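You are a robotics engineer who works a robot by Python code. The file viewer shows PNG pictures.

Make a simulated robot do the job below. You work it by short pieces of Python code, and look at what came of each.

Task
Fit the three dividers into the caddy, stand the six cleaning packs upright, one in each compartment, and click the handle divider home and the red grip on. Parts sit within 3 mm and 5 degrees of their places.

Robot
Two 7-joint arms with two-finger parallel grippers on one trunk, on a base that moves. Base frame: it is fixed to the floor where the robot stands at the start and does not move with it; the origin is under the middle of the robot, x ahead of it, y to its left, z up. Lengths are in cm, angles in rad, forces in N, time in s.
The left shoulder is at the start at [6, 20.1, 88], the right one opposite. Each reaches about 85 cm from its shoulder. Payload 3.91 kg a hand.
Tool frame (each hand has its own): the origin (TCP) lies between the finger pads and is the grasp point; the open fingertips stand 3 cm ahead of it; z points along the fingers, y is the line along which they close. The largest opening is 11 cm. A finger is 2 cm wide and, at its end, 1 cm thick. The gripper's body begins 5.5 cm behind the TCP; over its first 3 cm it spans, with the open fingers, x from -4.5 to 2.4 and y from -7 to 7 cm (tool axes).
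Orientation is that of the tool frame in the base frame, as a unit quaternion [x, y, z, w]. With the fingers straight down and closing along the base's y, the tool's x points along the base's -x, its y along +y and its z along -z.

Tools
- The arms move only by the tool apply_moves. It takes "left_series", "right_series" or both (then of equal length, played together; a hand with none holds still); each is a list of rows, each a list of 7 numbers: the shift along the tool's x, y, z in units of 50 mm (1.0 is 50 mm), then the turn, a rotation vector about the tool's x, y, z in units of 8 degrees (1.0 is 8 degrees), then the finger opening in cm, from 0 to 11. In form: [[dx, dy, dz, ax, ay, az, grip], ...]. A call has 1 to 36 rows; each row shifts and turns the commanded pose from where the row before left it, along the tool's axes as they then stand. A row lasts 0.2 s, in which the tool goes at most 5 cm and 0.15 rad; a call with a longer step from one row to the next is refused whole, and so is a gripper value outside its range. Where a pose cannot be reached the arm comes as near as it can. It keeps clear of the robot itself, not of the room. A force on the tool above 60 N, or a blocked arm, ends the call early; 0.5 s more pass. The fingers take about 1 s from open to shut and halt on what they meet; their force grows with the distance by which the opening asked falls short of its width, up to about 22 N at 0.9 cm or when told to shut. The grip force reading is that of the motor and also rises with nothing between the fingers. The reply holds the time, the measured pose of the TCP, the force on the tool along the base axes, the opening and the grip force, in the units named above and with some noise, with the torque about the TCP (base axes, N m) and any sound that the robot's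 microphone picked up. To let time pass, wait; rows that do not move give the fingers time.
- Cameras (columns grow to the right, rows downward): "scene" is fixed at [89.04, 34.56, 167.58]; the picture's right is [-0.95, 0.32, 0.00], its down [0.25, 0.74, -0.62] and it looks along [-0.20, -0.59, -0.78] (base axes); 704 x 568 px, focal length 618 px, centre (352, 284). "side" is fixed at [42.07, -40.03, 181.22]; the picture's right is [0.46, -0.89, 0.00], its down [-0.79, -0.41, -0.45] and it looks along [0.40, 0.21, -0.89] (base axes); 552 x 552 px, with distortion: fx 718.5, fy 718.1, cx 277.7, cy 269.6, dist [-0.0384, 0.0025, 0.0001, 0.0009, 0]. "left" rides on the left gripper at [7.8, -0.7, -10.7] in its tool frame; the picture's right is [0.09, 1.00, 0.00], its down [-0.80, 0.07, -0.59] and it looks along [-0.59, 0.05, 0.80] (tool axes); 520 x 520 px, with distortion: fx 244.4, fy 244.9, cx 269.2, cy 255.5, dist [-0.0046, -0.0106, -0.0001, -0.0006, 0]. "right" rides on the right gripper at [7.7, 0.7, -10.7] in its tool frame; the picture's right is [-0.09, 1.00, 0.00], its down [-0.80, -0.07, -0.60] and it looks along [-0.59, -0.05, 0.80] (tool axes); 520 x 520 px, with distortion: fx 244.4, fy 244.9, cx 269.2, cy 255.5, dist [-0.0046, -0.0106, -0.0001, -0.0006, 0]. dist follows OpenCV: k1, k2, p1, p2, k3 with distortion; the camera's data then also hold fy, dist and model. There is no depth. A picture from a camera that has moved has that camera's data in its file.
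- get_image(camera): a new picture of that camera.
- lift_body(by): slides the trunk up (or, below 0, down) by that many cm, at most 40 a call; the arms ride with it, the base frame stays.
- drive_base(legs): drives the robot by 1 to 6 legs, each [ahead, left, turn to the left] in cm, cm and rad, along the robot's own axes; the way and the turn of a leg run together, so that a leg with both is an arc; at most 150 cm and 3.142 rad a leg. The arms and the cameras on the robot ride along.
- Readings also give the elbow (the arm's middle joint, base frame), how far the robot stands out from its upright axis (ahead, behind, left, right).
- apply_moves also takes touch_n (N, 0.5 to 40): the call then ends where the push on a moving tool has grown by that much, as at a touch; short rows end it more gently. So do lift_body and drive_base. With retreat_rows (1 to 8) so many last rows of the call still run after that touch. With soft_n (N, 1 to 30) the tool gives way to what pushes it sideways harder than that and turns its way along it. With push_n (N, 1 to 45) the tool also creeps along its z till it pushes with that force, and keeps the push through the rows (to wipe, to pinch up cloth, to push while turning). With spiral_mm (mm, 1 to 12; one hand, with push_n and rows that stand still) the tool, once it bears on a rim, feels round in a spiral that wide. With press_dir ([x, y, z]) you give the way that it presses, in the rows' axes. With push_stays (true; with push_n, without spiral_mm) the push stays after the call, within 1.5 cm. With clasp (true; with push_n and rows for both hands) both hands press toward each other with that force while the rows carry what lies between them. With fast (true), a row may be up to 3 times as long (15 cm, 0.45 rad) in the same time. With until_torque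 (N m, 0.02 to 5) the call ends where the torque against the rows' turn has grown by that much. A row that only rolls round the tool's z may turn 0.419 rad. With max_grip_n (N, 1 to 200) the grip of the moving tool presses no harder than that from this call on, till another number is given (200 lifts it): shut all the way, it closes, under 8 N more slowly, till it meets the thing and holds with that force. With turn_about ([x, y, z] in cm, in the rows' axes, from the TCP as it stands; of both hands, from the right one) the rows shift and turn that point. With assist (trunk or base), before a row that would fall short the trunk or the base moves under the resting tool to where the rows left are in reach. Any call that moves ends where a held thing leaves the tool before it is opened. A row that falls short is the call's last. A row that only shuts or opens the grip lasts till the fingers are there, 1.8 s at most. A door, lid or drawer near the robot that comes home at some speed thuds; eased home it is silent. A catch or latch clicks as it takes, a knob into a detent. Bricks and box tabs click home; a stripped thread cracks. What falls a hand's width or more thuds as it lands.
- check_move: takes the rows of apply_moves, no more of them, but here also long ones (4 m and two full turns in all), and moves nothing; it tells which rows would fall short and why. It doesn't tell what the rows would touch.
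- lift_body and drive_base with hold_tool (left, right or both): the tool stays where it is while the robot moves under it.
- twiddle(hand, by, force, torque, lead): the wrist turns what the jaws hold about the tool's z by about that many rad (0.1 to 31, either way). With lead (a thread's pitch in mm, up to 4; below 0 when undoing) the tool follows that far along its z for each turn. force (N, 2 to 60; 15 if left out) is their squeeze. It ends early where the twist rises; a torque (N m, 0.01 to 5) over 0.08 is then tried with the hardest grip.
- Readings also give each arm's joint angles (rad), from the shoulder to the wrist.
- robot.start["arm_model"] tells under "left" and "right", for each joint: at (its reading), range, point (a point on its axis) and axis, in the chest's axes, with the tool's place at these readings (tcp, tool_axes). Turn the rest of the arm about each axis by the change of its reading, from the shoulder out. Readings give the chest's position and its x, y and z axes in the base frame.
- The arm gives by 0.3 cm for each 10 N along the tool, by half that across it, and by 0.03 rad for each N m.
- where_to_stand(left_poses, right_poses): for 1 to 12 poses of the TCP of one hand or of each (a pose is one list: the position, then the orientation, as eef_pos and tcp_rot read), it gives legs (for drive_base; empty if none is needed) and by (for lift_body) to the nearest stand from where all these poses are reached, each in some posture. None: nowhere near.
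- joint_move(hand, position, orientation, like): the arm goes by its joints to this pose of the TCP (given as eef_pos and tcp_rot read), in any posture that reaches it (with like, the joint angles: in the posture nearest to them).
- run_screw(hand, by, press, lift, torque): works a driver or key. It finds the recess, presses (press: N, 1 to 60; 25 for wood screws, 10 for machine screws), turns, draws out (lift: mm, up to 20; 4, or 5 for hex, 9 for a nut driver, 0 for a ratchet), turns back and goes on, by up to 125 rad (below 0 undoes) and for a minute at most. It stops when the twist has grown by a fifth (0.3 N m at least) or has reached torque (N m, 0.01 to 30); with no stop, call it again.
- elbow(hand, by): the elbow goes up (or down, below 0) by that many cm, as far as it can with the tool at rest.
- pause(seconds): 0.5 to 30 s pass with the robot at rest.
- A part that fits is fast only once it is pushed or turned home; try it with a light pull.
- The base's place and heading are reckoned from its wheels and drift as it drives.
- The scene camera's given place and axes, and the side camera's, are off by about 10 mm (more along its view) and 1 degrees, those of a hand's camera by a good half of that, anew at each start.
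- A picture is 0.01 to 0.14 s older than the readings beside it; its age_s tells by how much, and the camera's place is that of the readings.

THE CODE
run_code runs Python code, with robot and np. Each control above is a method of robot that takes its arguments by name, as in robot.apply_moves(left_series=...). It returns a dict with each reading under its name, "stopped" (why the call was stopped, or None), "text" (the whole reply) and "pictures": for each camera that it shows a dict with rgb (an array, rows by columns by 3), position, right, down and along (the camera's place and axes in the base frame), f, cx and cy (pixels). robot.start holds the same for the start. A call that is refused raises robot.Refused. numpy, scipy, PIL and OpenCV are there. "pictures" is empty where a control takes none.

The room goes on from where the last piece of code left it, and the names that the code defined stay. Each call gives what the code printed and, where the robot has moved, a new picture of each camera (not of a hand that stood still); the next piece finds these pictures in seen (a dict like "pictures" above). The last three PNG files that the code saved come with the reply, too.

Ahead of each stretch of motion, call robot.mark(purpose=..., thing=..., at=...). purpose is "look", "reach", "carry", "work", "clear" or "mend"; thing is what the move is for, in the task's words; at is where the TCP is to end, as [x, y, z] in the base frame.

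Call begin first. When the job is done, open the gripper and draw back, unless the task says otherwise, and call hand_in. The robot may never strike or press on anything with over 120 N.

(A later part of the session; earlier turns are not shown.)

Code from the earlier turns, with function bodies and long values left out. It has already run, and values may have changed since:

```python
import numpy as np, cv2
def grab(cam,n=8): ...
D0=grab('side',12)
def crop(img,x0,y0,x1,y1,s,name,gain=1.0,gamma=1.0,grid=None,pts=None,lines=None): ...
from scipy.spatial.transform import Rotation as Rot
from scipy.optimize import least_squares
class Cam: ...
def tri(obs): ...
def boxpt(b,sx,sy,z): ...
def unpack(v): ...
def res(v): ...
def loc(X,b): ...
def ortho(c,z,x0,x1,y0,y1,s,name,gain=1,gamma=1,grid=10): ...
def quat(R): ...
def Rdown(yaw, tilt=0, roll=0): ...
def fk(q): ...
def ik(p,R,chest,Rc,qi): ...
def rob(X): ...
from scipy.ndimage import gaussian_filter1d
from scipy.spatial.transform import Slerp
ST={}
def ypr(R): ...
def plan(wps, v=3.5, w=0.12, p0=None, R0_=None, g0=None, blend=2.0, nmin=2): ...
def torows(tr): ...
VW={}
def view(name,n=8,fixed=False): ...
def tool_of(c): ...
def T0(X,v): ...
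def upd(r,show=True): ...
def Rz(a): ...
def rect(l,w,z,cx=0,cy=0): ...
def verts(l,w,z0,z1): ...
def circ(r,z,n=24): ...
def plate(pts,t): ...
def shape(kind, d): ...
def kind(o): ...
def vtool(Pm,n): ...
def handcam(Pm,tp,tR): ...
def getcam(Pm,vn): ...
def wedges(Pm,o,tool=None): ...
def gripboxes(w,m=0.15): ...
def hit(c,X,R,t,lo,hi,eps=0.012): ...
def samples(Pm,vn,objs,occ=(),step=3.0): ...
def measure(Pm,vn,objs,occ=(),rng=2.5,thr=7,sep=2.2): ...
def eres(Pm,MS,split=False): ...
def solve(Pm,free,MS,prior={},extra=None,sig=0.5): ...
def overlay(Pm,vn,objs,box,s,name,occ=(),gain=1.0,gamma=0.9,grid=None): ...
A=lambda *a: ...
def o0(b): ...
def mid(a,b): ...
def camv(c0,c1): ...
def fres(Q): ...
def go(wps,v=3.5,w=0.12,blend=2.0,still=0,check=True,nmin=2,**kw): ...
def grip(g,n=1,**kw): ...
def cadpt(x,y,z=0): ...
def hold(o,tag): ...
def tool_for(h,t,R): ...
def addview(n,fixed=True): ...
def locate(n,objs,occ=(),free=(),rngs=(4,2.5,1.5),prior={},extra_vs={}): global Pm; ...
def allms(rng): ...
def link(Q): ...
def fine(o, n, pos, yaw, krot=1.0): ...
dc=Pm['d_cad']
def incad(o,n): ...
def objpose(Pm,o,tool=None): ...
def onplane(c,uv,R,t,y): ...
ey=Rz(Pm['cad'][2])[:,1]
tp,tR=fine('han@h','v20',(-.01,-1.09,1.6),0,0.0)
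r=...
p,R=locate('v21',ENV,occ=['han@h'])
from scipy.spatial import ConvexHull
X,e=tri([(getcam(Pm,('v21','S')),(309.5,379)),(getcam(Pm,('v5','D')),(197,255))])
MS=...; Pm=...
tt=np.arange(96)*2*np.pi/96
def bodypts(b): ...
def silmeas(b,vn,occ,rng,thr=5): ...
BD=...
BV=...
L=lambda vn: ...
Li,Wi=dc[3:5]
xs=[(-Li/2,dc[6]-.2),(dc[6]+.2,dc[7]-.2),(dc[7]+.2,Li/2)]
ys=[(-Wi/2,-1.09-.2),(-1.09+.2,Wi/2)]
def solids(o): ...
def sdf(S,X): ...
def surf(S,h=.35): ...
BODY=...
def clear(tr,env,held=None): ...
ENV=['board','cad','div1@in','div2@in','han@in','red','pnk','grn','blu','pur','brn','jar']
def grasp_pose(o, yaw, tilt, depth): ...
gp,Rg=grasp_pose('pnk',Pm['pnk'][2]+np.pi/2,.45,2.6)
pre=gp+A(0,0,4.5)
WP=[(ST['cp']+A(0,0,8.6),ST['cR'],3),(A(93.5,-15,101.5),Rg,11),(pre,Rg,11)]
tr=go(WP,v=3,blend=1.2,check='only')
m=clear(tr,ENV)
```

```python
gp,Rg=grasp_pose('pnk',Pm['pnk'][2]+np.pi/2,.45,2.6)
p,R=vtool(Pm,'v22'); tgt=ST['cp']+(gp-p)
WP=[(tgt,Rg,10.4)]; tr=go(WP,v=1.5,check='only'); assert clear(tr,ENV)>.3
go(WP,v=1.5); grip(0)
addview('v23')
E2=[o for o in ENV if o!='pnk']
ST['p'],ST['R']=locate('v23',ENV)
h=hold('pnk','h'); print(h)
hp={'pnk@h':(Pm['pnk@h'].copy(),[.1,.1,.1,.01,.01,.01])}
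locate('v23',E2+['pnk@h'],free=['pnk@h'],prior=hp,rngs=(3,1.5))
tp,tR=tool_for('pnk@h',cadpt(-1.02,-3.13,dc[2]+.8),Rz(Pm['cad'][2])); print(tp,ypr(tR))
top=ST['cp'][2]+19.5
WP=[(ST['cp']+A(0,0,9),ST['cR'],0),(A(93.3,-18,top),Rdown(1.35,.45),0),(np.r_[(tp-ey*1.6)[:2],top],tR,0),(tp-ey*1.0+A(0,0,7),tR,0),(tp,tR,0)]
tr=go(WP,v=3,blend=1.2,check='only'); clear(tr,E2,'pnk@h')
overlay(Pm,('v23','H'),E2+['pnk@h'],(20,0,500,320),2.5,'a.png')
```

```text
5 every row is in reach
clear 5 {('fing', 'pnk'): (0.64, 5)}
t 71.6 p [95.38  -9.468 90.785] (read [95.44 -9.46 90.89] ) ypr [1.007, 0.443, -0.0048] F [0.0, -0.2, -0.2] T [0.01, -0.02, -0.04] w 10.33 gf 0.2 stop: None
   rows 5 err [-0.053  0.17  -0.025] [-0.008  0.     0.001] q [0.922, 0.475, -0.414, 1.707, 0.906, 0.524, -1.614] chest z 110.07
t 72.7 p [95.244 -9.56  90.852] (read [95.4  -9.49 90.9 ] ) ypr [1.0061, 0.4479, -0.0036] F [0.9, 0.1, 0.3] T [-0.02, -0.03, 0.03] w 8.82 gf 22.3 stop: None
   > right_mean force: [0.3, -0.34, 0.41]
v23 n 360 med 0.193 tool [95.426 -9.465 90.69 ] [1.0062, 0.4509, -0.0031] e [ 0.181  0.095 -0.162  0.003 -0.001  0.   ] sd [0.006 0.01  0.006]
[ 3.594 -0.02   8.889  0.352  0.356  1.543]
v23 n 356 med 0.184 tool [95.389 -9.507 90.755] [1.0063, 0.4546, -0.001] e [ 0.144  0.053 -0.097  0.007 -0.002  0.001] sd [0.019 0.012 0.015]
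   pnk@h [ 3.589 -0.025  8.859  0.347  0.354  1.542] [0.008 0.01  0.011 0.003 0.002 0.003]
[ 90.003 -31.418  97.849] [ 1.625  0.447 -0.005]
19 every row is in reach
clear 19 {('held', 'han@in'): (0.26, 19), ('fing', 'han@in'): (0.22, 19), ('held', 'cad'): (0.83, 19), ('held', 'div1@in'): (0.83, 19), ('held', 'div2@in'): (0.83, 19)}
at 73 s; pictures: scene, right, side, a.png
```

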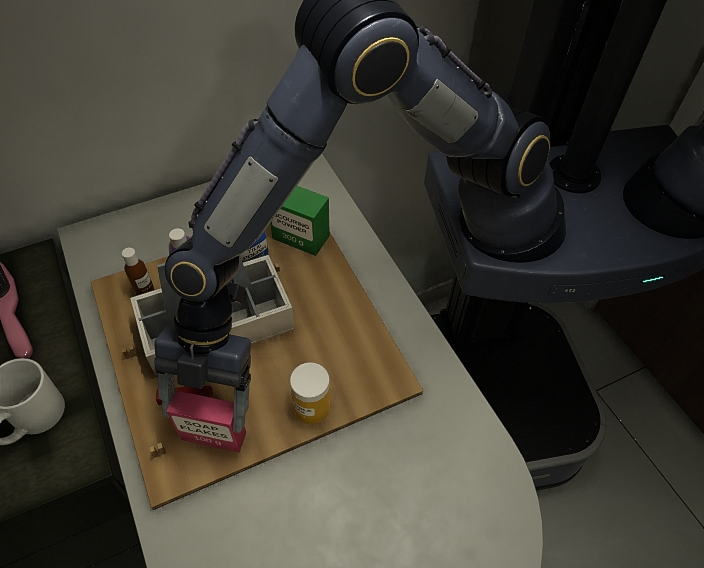

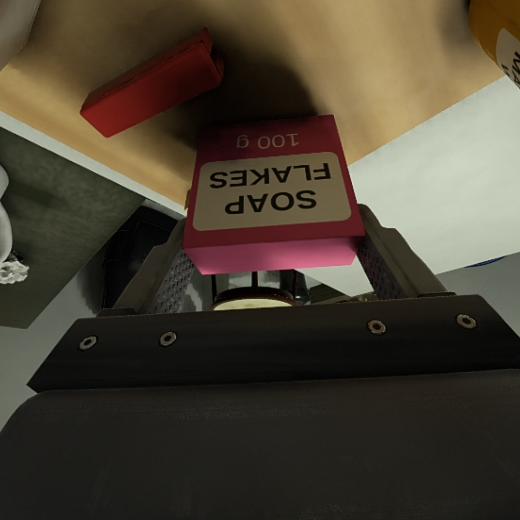

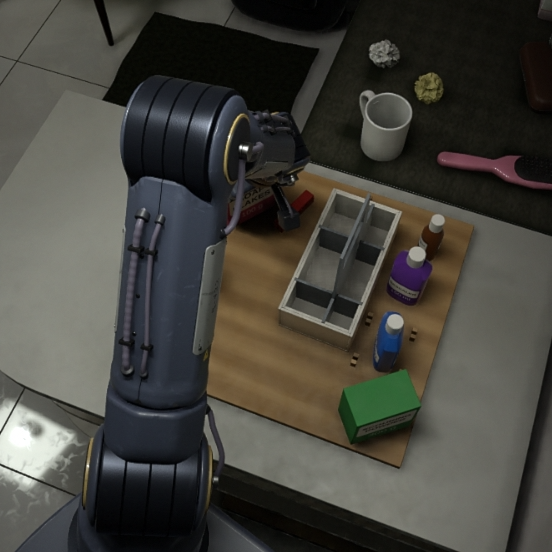

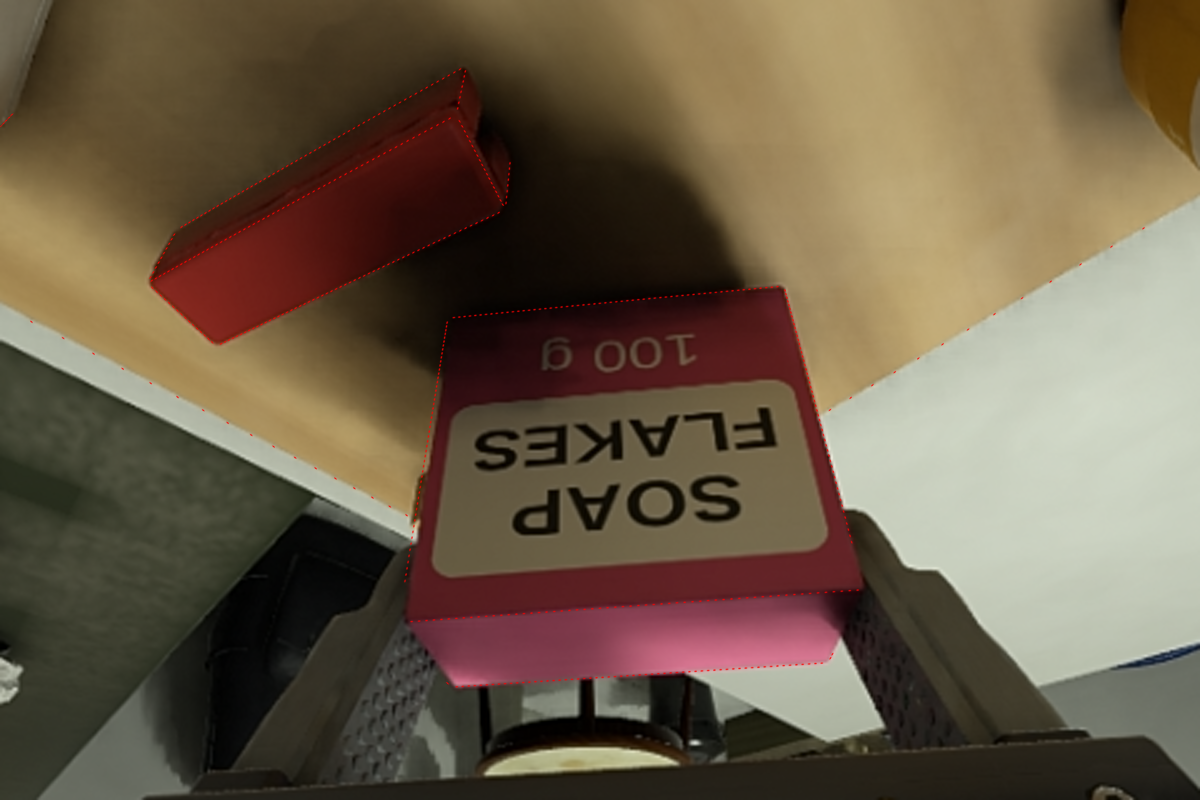

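```python
robot.mark(purpose='carry',thing='soap flakes pack',at=list(tp-A(0,0,6.6)))
WP[-1]=(tp-ey*.2,tR,0)
go(WP,v=2.6,blend=1.2)
addview('v24')
locate('v24',E2,occ=['pnk@h'])
hp={'pnk@h':(Pm['pnk@h'].copy(),[.1,.1,.1,.01,.01,.01])}
locate('v24',E2+['pnk@h'],free=['pnk@h'],prior=hp,rngs=(3,1.5))
print(incad('pnk@h','v24'))
overlay(Pm,('v24','H'),E2+['pnk@h'],(20,0,500,320),2.5,'a.png',gain=1.3)
```

```text
t 77.6 p [ 90.053 -31.598  97.884] (read [ 90.11 -31.6   97.89] ) ypr [1.6237, 0.4419, -0.0053] F [0.1, -0.6, -0.8] T [0.01, 0.0, 0.0] w 8.82 gf 22.3 stop: None
   rows 22 err [0.039 0.02  0.034] [-0.005 -0.001 -0.001] q [1.283, 0.414, -0.712, 1.574, 0.799, 1.286, -2.499] chest z 110.13
v24 n 569 med 0.153 tool [ 90.076 -31.595  97.849] [1.6248, 0.4441, -0.0063] e [ 0.023  0.002 -0.035  0.002 -0.001  0.001] sd [0.006 0.006 0.003]
v24 n 760 med 0.147 tool [ 90.077 -31.595  97.849] [1.6247, 0.4441, -0.0063] e [ 0.024  0.002 -0.035  0.002 -0.001  0.001] sd [0.006 0.006 0.003]
   pnk@h [ 3.601 -0.029  8.8    0.339  0.35   1.541] [0.006 0.011 0.013 0.002 0.002 0.002]
(array([-0.94 , -3.373,  7.232]), array([0.002, 0.001, 0.005]))
at 78 s; pictures: scene, right, side, a.png
```

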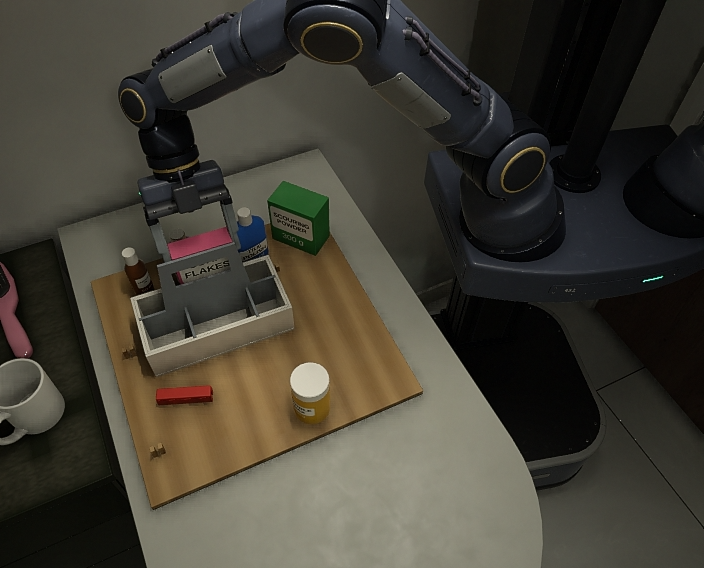

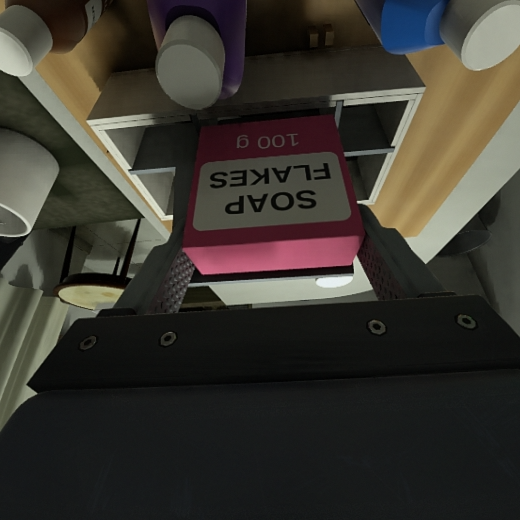

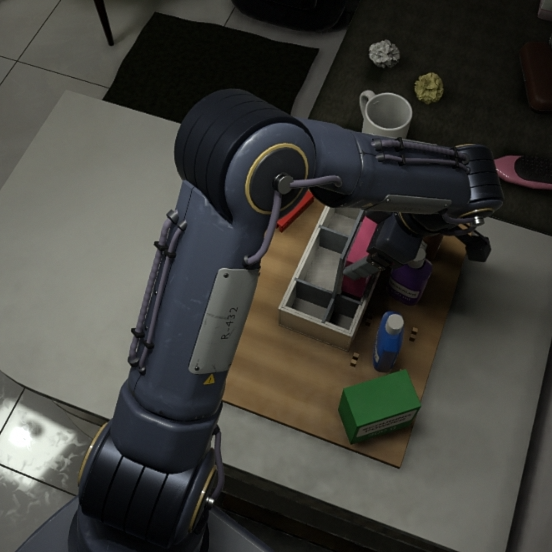

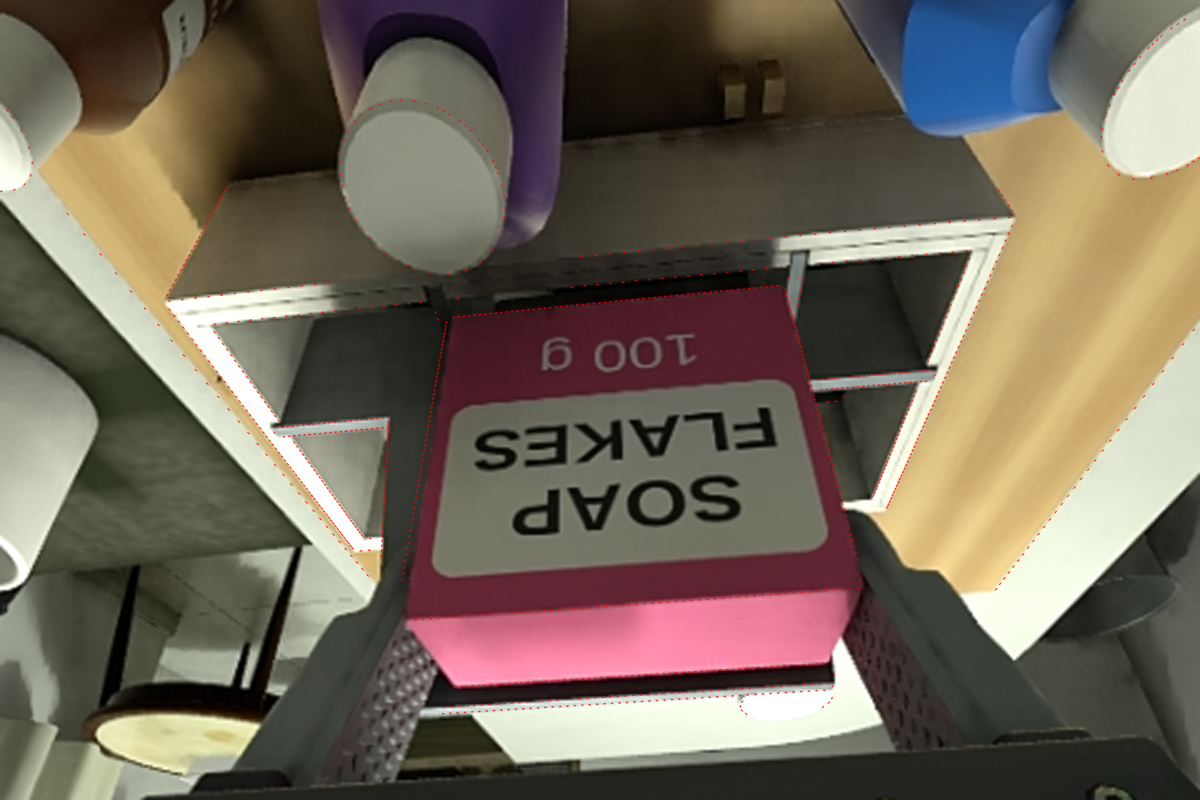

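```python
def insert(o,n,xy,yaw,env,touch=4):
    tp,tR=fine(o,n,(xy[0],xy[1],dc[2]+.3),yaw,ST.get('krot',0.0))
    WP=[(tp,tR,0),(tp-A(0,0,dc[2]+.3-dc[5]+.12),tR,0)]
    tr=go(WP,v=.45,blend=0,check='only'); clear(tr[:-1],env,o)
    return WP
WP=insert('pnk@h','v24',(-1.03,-3.16),0,E2)
```

```text
18 every row is in reach
clear 17 {('held', 'cad'): (0.0, 17), ('held', 'div1@in'): (0.14, 4), ('held', 'div2@in'): (0.31, 17), ('fing', 'han@in'): (0.21, 17), ('held', 'han@in'): (0.27, 3), ('body', 'han@in'): (0.73, 17), ('fing', 'div1@in'): (0.56, 17), ('fing', 'div2@in'): (0.6, 17), ('fing', 'cad'): (1.72, 17), ('body', 'pur'): (1.75, 17)}
at 78 s; pictures: scene, side
```

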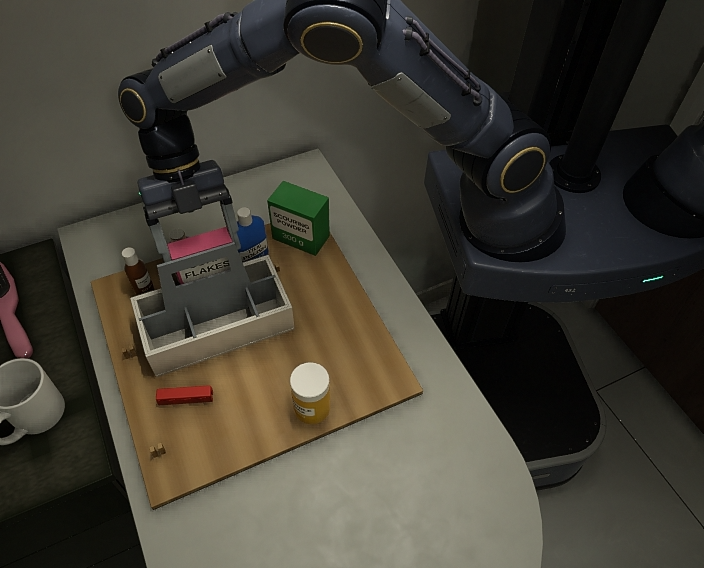

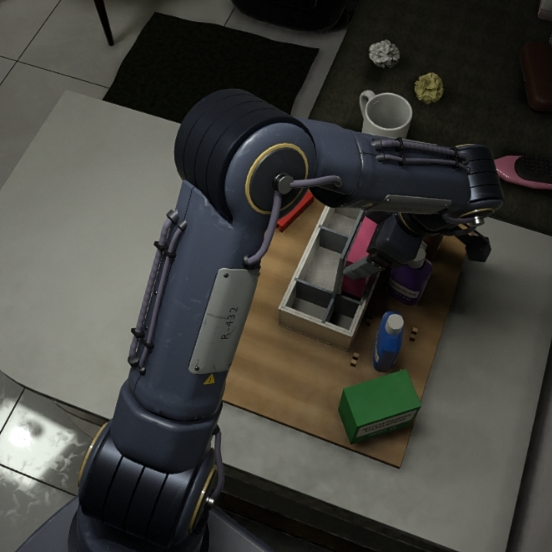

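```python
def lower(WP,o,n,env,touch=4):
    r=go(WP,v=.45,blend=0,touch_n=touch,still=2)
    addview(n); p,R=locate(n,env,occ=[o])
    if r['stopped']: ST['cp']=np.r_[WP[-1][0][:2],p[2]]; ST['cR']=WP[-1][1]; VW[n].cp=ST['cp'].copy(); VW[n].cR=ST['cR']
    q=incad(o,n); print(q); return q
q=lower(WP,'pnk@h','v25',E2)
overlay(Pm,('v25','H'),E2+['pnk@h'],(20,0,500,320),2.5,'a.png',gain=1.3)
```

```text
t 82.0 p [ 89.799 -31.4    91.376] (read [ 89.93 -31.3   91.34] ) ypr [1.6236, 0.4432, -0.003] F [0.5, -0.8, -0.8] T [0.0, 0.0, 0.02] w 8.82 gf 21.6 stop: stopped in row 20 (right hand): the force on the tool changed by as much as was asked; the commanded pose now lies on the row's line, as far along as the tool got
   > right_mean force: [0.84, 0.69, 4.11]
   > stopped in row 20 (right hand): the force on the tool changed by as much as was asked; the commanded pose now lies on the row's line, as far along as the tool got
   rows 20 err [-0.114  0.01   0.291] [-0.004  0.002 -0.   ] q [1.335, 0.543, -0.648, 1.606, 0.897, 1.176, -2.604] chest z 110.13
v25 n 232 med 0.162 tool [ 89.893 -31.321  91.278] [1.6265, 0.4442, -0.006] e [ 0.094  0.08  -0.098  0.001 -0.003  0.002] sd [0.005 0.006 0.004]
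(array([-1.112, -3.088,  0.662]), array([0.004, 0.001, 0.005]))
at 82 s; pictures: scene, right, side, a.png
```

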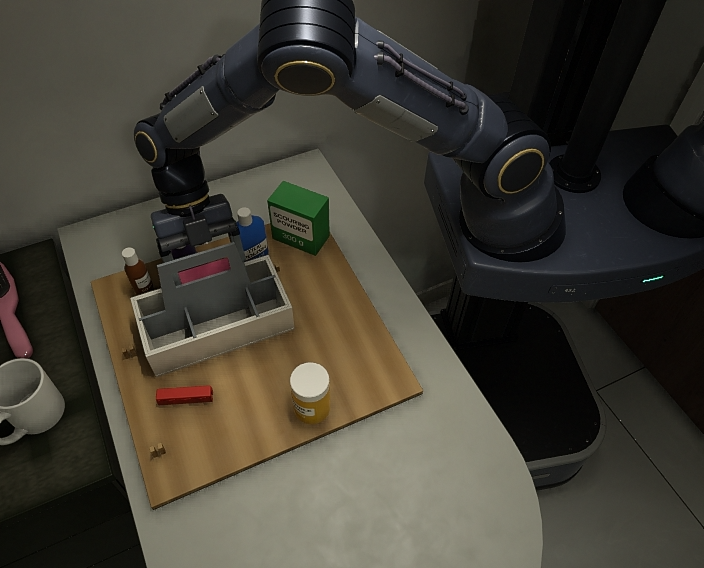

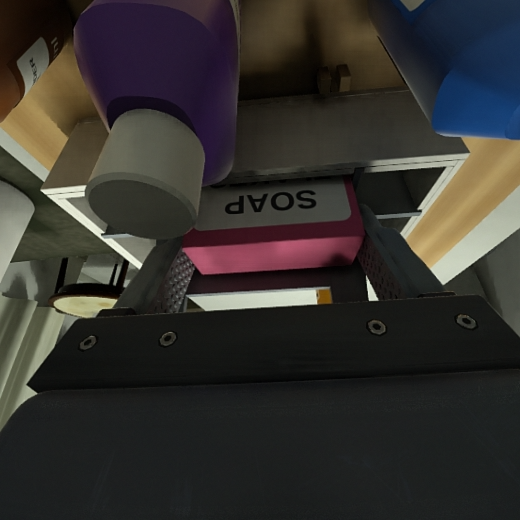

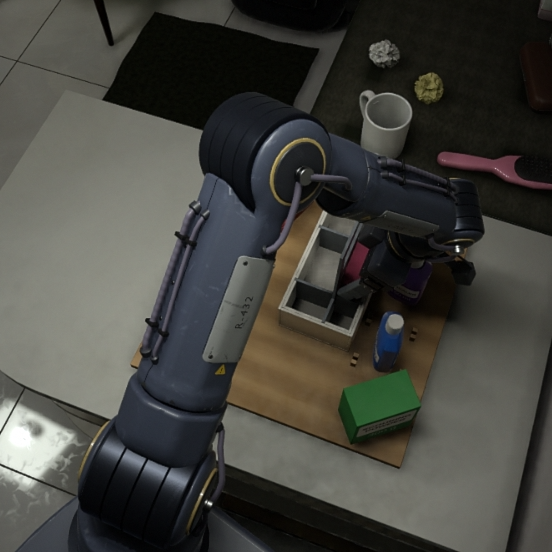

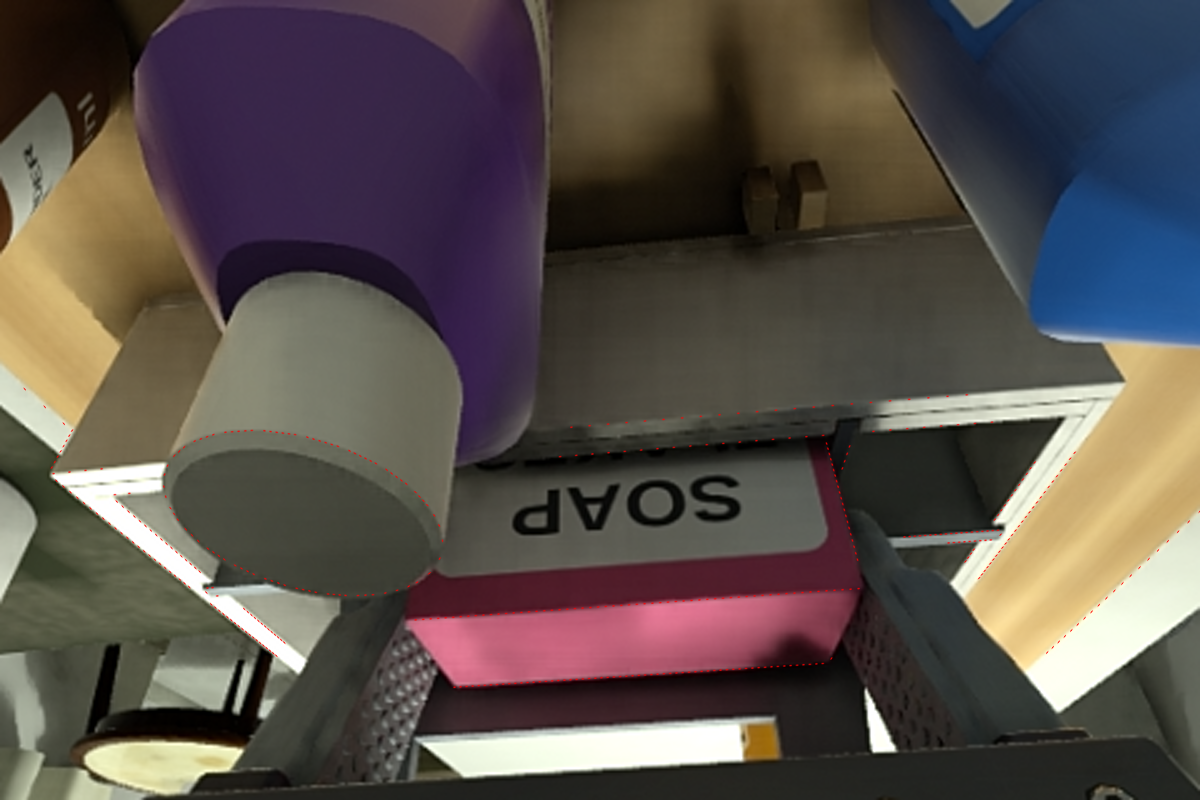

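```python
def placed(o,q):
    global ENV
    Pm[o+'@in']=np.r_[cadpt(*q[0][:2])[:2],Pm['cad'][2]+q[1][0],dc[5]]; ENV=[x for x in ENV if x!=o]+[o+'@in']
placed('pnk',q)
gp,Rg=grasp_pose('grn',Pm['grn'][2]+np.pi/2,-.17,2.8); print(gp)
WP=[(ST['cp']-ey*1.2+A(0,0,5),ST['cR'],10.5),(A(85,-35.5,100),Rdown(1.4,.25),11),(gp+A(1,0,7),Rg,11),(gp+A(0,0,4.2),Rg,11)]
ST['g']=10.2; tr=go(WP,v=3,blend=1.2,check='only'); m=clear(tr,ENV)
assert m>.2
robot.mark(purpose='clear',thing='soap flakes pack',at=list(WP[0][0]))
grip(10.2)
robot.mark(purpose='reach',thing='scouring powder pack',at=list(gp))
go(WP,v=3,blend=1.2)
addview('v26'); locate('v26',ENV)
locate('v26',ENV,free=['grn'],rngs=(2,1.5))
overlay(Pm,('v26','H'),ENV,(20,0,500,320),2.5,'a.png',gain=1.2)
```

```text
[ 72.476 -41.014  91.148]
14 every row is in reach
clear 14 {('fing', 'cad'): (1.86, 1), ('fing', 'div1@in'): (1.09, 1), ('fing', 'div2@in'): (1.12, 1), ('body', 'han@in'): (0.99, 1), ('fing', 'han@in'): (0.32, 1), ('fing', 'pnk@in'): (0.55, 1), ('fing', 'grn'): (1.53, 14)}
t 82.7 p [ 89.774 -31.385  91.397] (read [ 89.9  -31.29  91.36] ) ypr [1.623, 0.4424, -0.0018] F [0.4, -0.1, -0.7] T [-0.02, 0.02, -0.03] w 10.25 gf 0.1 stop: None
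   > right_mean force: [0.15, -0.28, -0.13]
t 86.1 p [ 72.367 -41.026  95.516] (read [ 72.46 -40.96  95.39] ) ypr [0.7515, -0.1738, -0.0037] F [-0.5, -0.7, 0.0] T [0.02, 0.02, 0.01] w 10.96 gf 0.1 stop: None
   rows 14 err [-0.109 -0.011  0.168] [-0.005  0.    -0.001] q [1.045, 0.108, -0.967, 2.14, 0.105, 0.658, -1.4] chest z 110.02
v26 n 214 med 0.186 tool [ 72.389 -41.087  95.362] [0.7487, -0.1682, -0.0033] e [ 0.021 -0.062 -0.154  0.004 -0.004 -0.003] sd [0.009 0.01  0.014]
v26 n 218 med 0.164 tool [ 72.403 -41.081  95.36 ] [0.7514, -0.1686, -0.0034] e [ 0.036 -0.055 -0.156  0.004 -0.004 -0.   ] sd [0.025 0.028 0.015]
   grn [ 72.31  -41.185  -0.812] [0.018 0.022 0.002]
at 86 s; pictures: scene, right, side, a.png
```

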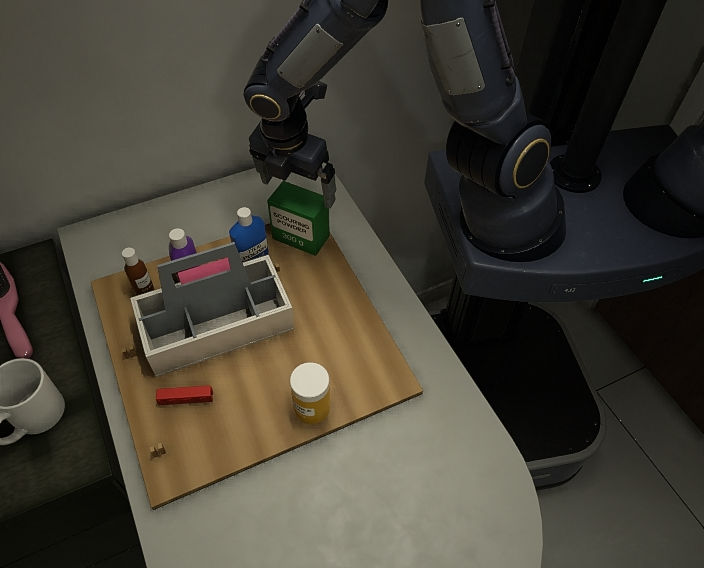

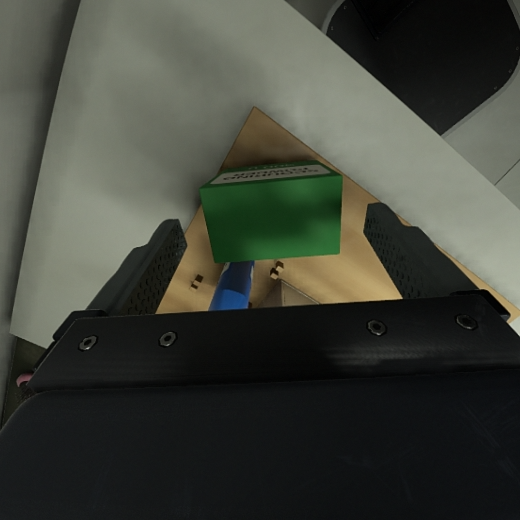

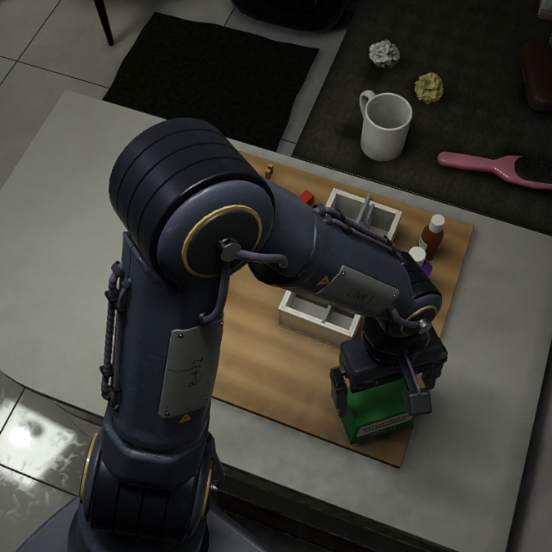

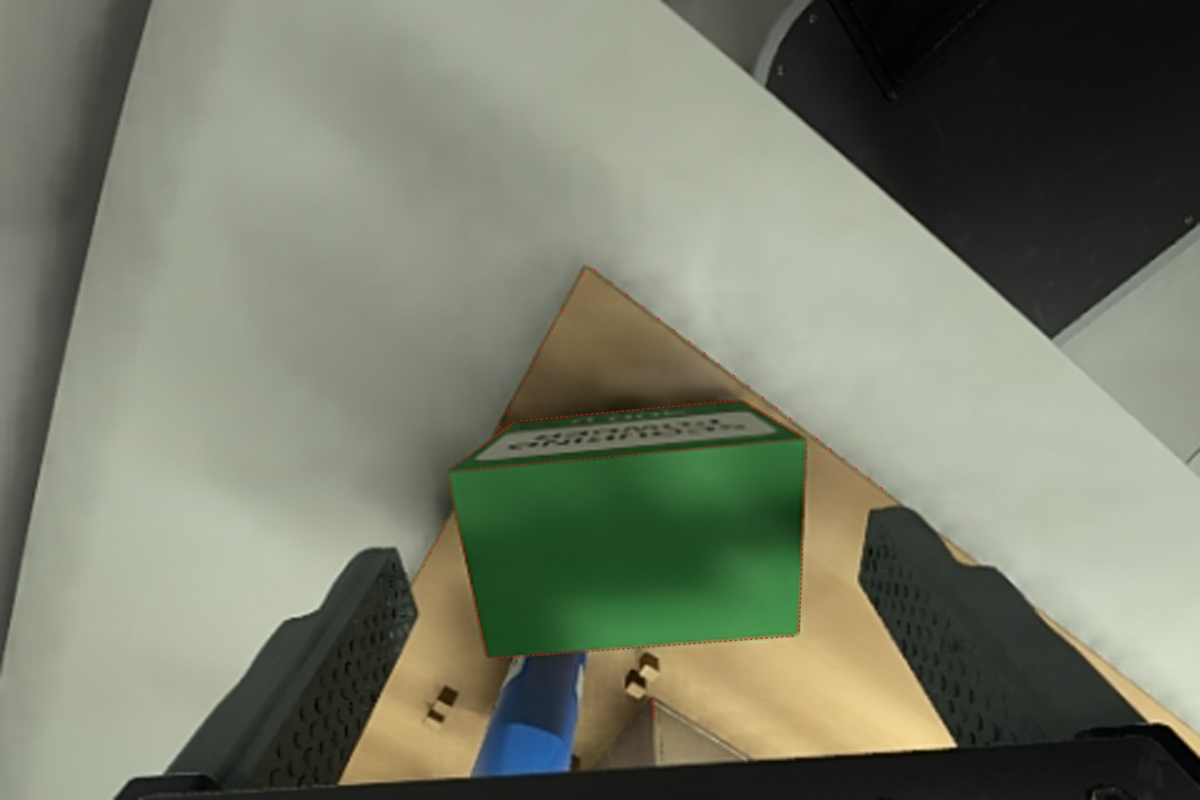

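```python
gp,Rg=grasp_pose('grn',Pm['grn'][2]+np.pi/2,-.17,2.8)
p,R=vtool(Pm,'v26'); tgt=ST['cp']+(gp-p)
WP=[(tgt,Rg,10.4)]; tr=go(WP,v=1.5,check='only'); assert clear(tr,ENV)>.3
go(WP,v=1.5); grip(0)
addview('v27')
E2=[o for o in ENV if o!='grn']
ST['p'],ST['R']=locate('v27',ENV)
h=hold('grn','h'); print(h)
hp={'grn@h':(Pm['grn@h'].copy(),[.1,.1,.1,.01,.01,.01])}
locate('v27',E2+['grn@h'],free=['grn@h'],prior=hp,rngs=(3,1.5))
tp,tR=tool_for('grn@h',cadpt(-1.02,2.2,dc[2]+.8),Rz(Pm['cad'][2])); print(tp,ypr(tR))
WP=[(ST['cp']+A(-.5,0.5,7),ST['cR'],0),(A(74.5,-26.5,101),Rdown(1.35,-.17),0),(tp+A(-6,1.8,2.8),tR,0),(tp+ey*1.0+A(0,0,2.5),tR,0),(tp,tR,0)]
tr=go(WP,v=2.8,blend=1.2,check='only'); clear(tr,E2,'grn@h')
overlay(Pm,('v27','H'),E2+['grn@h'],(20,0,500,320),2.5,'a.png')
```

```text
5 every row is in reach
clear 5 {('fing', 'grn'): (0.7, 5)}
t 87.4 p [ 72.599 -40.873  91.152] (read [ 72.59 -40.87  91.19] ) ypr [0.7537, -0.1761, -0.0023] F [0.0, -0.5, 0.0] T [-0.03, 0.02, 0.02] w 10.4 gf 0.1 stop: None
   rows 5 err [0.032 0.07  0.015] [-0.006  0.003 -0.005] q [1.19, 0.274, -0.846, 2.155, 0.34, 0.545, -1.59] chest z 110.02
t 88.7 p [ 72.531 -40.925  91.186] (read [ 72.63 -40.87  91.15] ) ypr [0.7582, -0.177, -0.0016] F [-0.8, -0.4, -0.2] T [-0.05, 0.02, -0.04] w 8.98 gf 22.3 stop: None
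   > right_mean force: [-0.12, -0.11, 0.03]
v27 n 175 med 0.184 tool [ 72.657 -40.869  91.008] [0.7592, -0.1949, -0.0006] e [ 0.126  0.055 -0.178 -0.012  0.014  0.001] sd [0.006 0.006 0.015]
[-1.454  0.015  9.788 -0.153 -0.153  1.566]
v27 n 178 med 0.12 tool [ 72.517 -40.872  91.179] [0.7577, -0.1765, -0.0006] e [-0.014  0.052 -0.007  0.001  0.    -0.001] sd [0.029 0.034 0.069]
   grn@h [-1.474  0.021  9.773 -0.156 -0.154  1.568] [0.009 0.038 0.016 0.004 0.004 0.002]
[ 89.745 -25.029  98.182] [ 1.627 -0.197 -0.001]
17 every row is in reach
clear 17 {('held', 'blu'): (1.03, 5), ('held', 'han@in'): (0.39, 17), ('held', 'pnk@in'): (1.01, 17), ('held', 'cad'): (0.8, 17), ('held', 'div1@in'): (0.84, 17), ('held', 'div2@in'): (0.84, 17), ('fing', 'han@in'): (1.97, 17)}
at 89 s; pictures: scene, right, side, a.png
```

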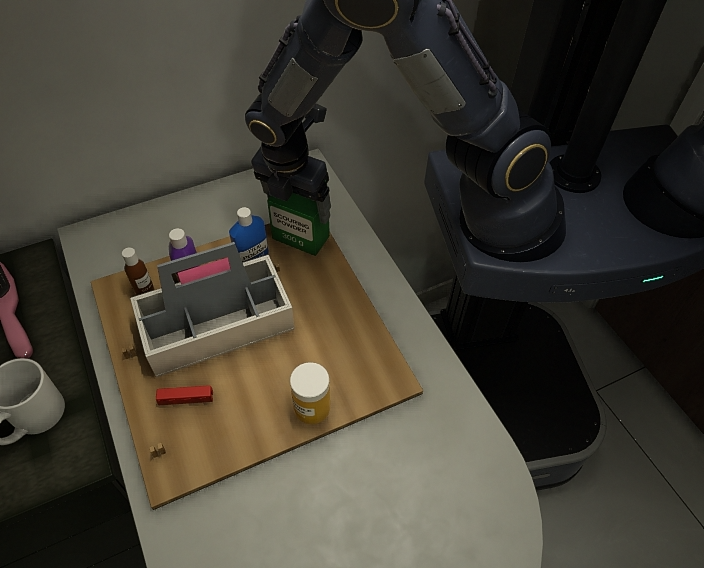

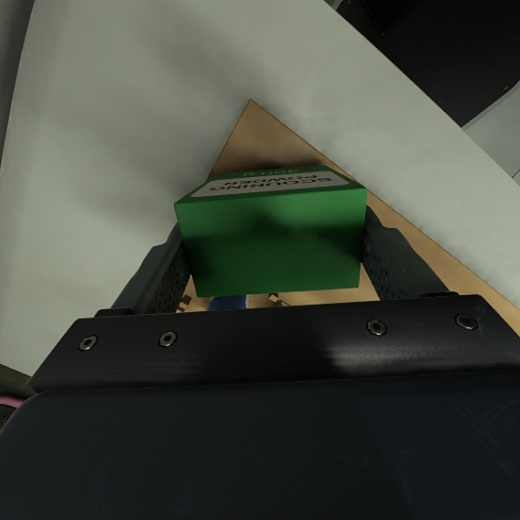

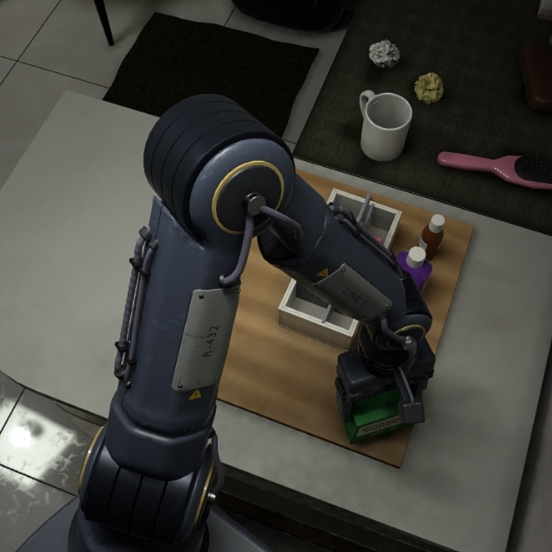

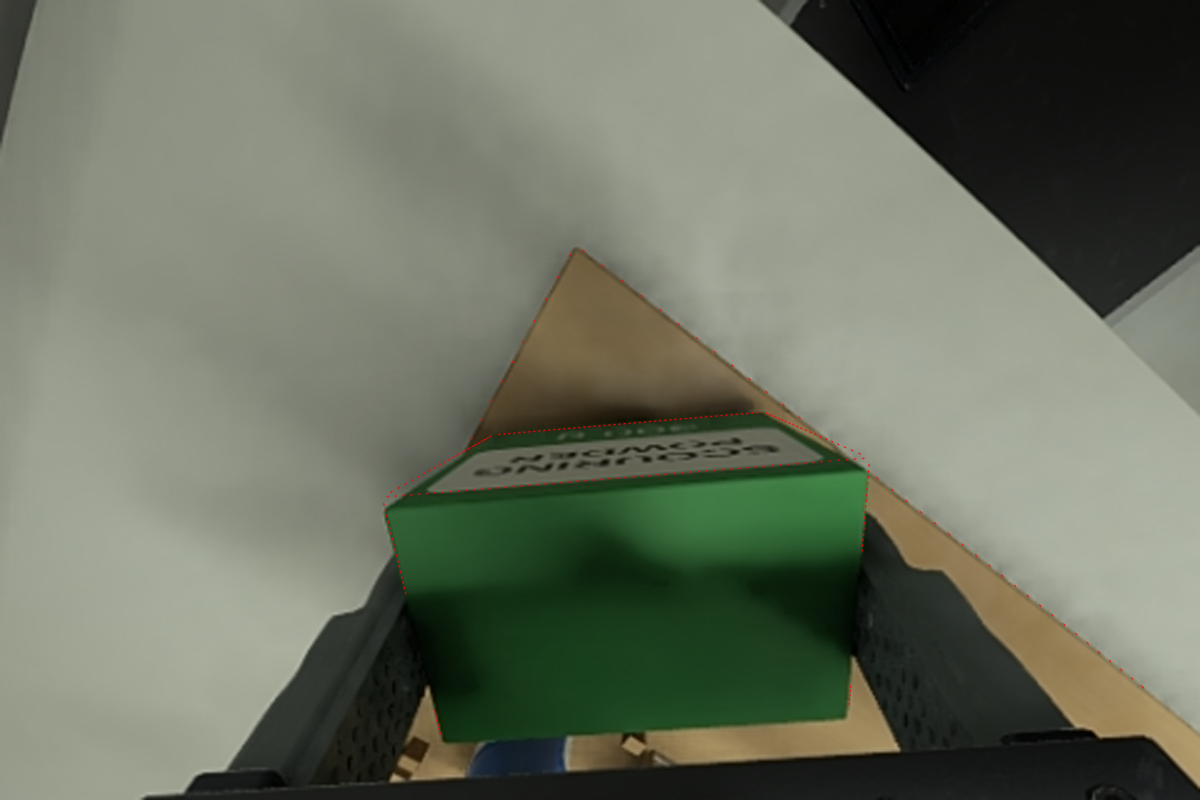

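```python
ST['p'],ST['R']=vtool(Pm,'v27'); h=hold('grn','h')
l,w,hh=Pm['d_grn']
CP=[((l/2,-w/2,hh),(173.7,202.9)),((-l/2,-w/2,hh),(366.1,187.7)),((-l/2,w/2,hh),(357.7,286.9)),((l/2,w/2,hh),(196.9,296.1))]
def cres(Q):
    c=handcam(Q,np.zeros(3),np.eye(3)); R,t=objpose(Q,'grn@h',(np.zeros(3),np.eye(3))); return np.concatenate([c.proj(R@A(*X)+t)-uv for X,uv in CP])/.7
hp={'grn@h':(Pm['grn@h'].copy(),[.1,.1,.1,.004,.004,.004])}
print(h,cres(Pm)); Pm,_=solve(Pm,['grn@h'],[],hp,cres); print(Pm['grn@h'],cres(Pm))
locate('v27',E2+['grn@h'],free=['grn@h'],prior=hp,rngs=(1.5,1.2))
tp,tR=tool_for('grn@h',cadpt(-1.02,2.2,dc[2]+.8),Rz(Pm['cad'][2])); print(tp,ypr(tR))
WP=[(ST['cp']+A(-.8,0.2,5),ST['cR'],0),(A(71.5,-33.5,100.5),Rdown(1.1,-.17),0),(A(75,-25.5,101.3),Rdown(1.4,-.17),0),(tp+A(-6,1.8,2.8),tR,0),(tp+ey*1.0+A(0,0,2.5),tR,0),(tp,tR,0)]
tr=go(WP,v=2.8,blend=1.2,check='only'); clear(tr,E2,'grn@h')
overlay(Pm,('v27','H'),E2+['grn@h'],(20,0,500,320),2.5,'a.png')
```

```text
[-1.407 -0.078  9.963 -0.139 -0.138  1.565] [-2.912 -3.203 -3.182 -4.634 -2.708 -4.105 -1.047 -2.406]
[-1.496  0.001  9.876 -0.139 -0.137  1.568] [-0.407  0.043  0.    -0.408 -0.574 -0.501  0.73   0.502]
v27 n 192 med 0.113 tool [ 72.514 -40.86   91.178] [0.7575, -0.1763, -0.0005] e [-0.017  0.064 -0.008  0.001  0.    -0.001] sd [0.029 0.032 0.069]
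   grn@h [-1.472 -0.014  9.783 -0.136 -0.139  1.568] [0.007 0.019 0.013 0.002 0.002 0.001]
[ 89.752 -25.247  98.199] [ 1.625 -0.175  0.002]
17 every row is in reach
clear 17 {('held', 'blu'): (1.96, 5), ('held', 'han@in'): (0.39, 17), ('held', 'pnk@in'): (1.01, 17), ('held', 'cad'): (0.8, 17), ('held', 'div1@in'): (0.84, 17), ('held', 'div2@in'): (0.84, 17), ('fing', 'han@in'): (1.83, 17)}
at 89 s; pictures: scene, side, a.png
```

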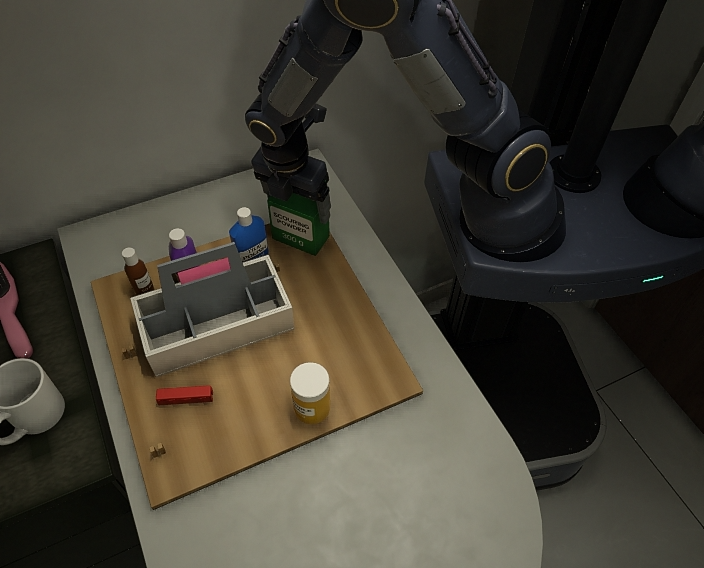

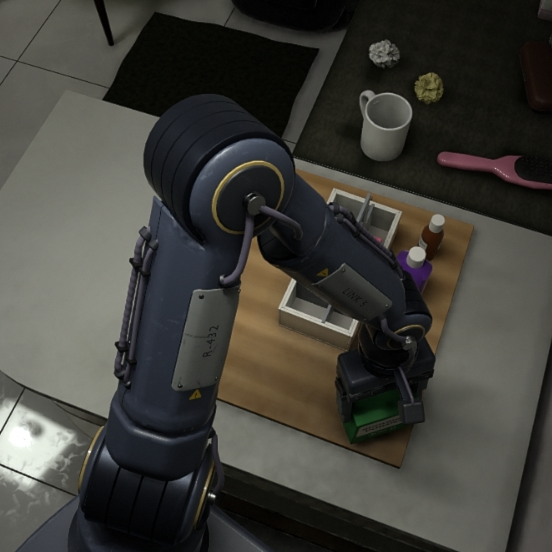

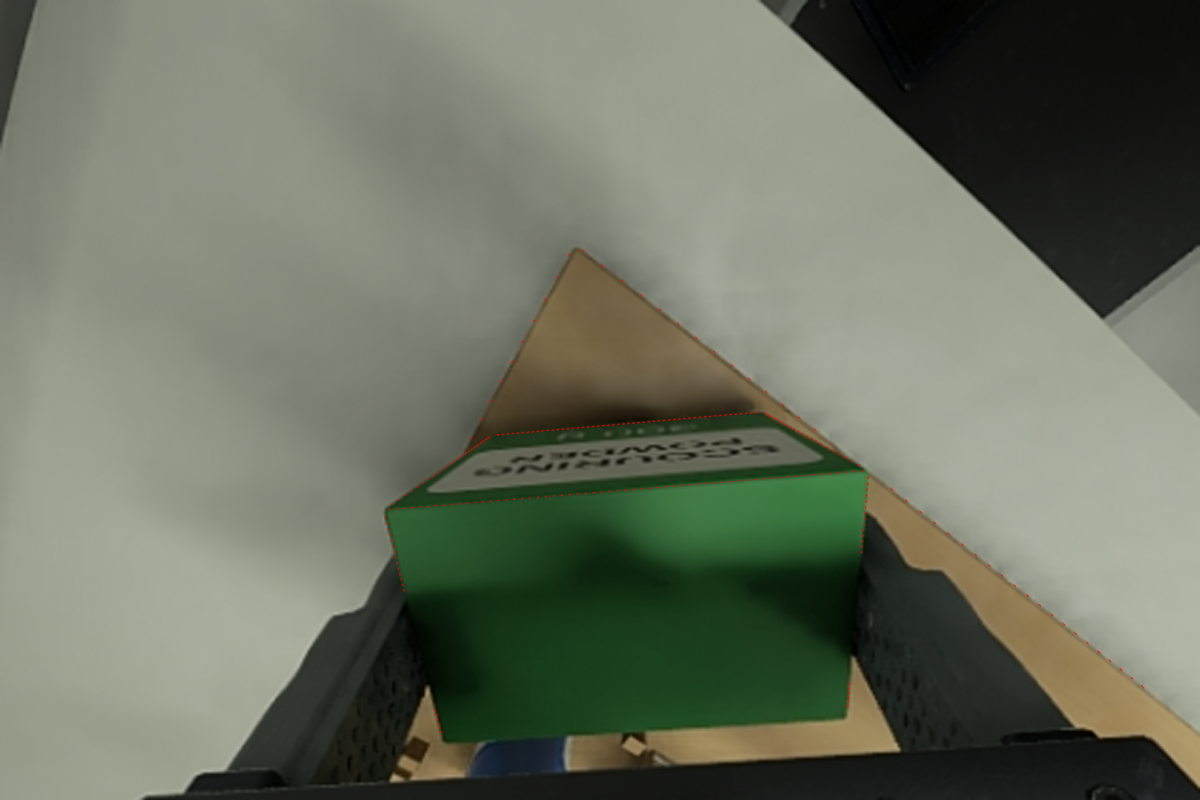

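```python
robot.mark(purpose='carry',thing='scouring powder pack',at=list(tp-A(0,0,6.6)))
go(WP,v=2.5,blend=1.2)
addview('v28')
def locate2(n,env,occ=()):
    # start from the commanded pose blended with the reading
    c=VW[n]; Pm['e_'+n]=np.r_[(c.cp+c.rp)/2-c.tp,0,0,0]; return locate(n,env,occ=occ,rngs=(3.5,2,1.5))
locate2('v28',E2,occ=['grn@h'])
hp={'grn@h':(Pm['grn@h'].copy(),[.1,.1,.1,.01,.01,.01])}
locate('v28',E2+['grn@h'],free=['grn@h'],prior=hp,rngs=(1.8,1.5),extra_vs={('v28','S'):(['grn@h'],['cad'])})
print(incad('grn@h','v28'))
overlay(Pm,('v28','H'),E2+['grn@h'],(20,0,500,320),2.5,'a.png',gain=1.3)
overlay(Pm,('v28','S'),E2+['grn@h'],(110,200,305,385),5,'b.png',gain=1.3)
WP=insert('grn@h','v28',(-1.02,2.02),0,E2)
```

```text
t 92.7 p [ 89.602 -25.04   98.386] (read [ 89.81 -25.1   98.25] ) ypr [1.6214, -0.1802, 0.0009] F [-0.3, 0.3, -2.3] T [-0.02, -0.01, -0.04] w 8.98 gf 22.1 stop: None
   rows 18 err [-0.15   0.207  0.187] [-0.005 -0.002 -0.004] q [0.815, 0.246, -0.604, 1.731, -0.14, 0.862, -1.501] chest z 110.07
v28 n 723 med 0.163 tool [ 89.797 -25.111  98.193] [1.6223, -0.1789, 0.0014] e [ 0.195 -0.071 -0.193  0.001  0.001  0.001] sd [0.008 0.002 0.007]
v28 n 880 med 0.153 tool [ 89.794 -25.111  98.194] [1.6223, -0.1788, 0.0013] e [ 0.192 -0.072 -0.192  0.001  0.     0.001] sd [0.008 0.002 0.006]
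   grn@h [-1.567  0.027  9.759 -0.147 -0.144  1.567] [0.023 0.026 0.014 0.003 0.003 0.001]
(array([-1.002,  2.393,  7.189]), array([-0.003,  0.003,  0.007]))
18 every row is in reach
clear 17 {('held', 'cad'): (-0.02, 17), ('held', 'div1@in'): (0.18, 17), ('held', 'div2@in'): (0.28, 17), ('fing', 'han@in'): (1.45, 3), ('held', 'han@in'): (0.01, 3), ('held', 'pnk@in'): (0.63, 16), ('body', 'han@in'): (1.55, 16), ('fing', 'div1@in'): (1.0, 17), ('fing', 'div2@in'): (0.97, 17)}
at 93 s; pictures: scene, right, side, a.png, b.png
```

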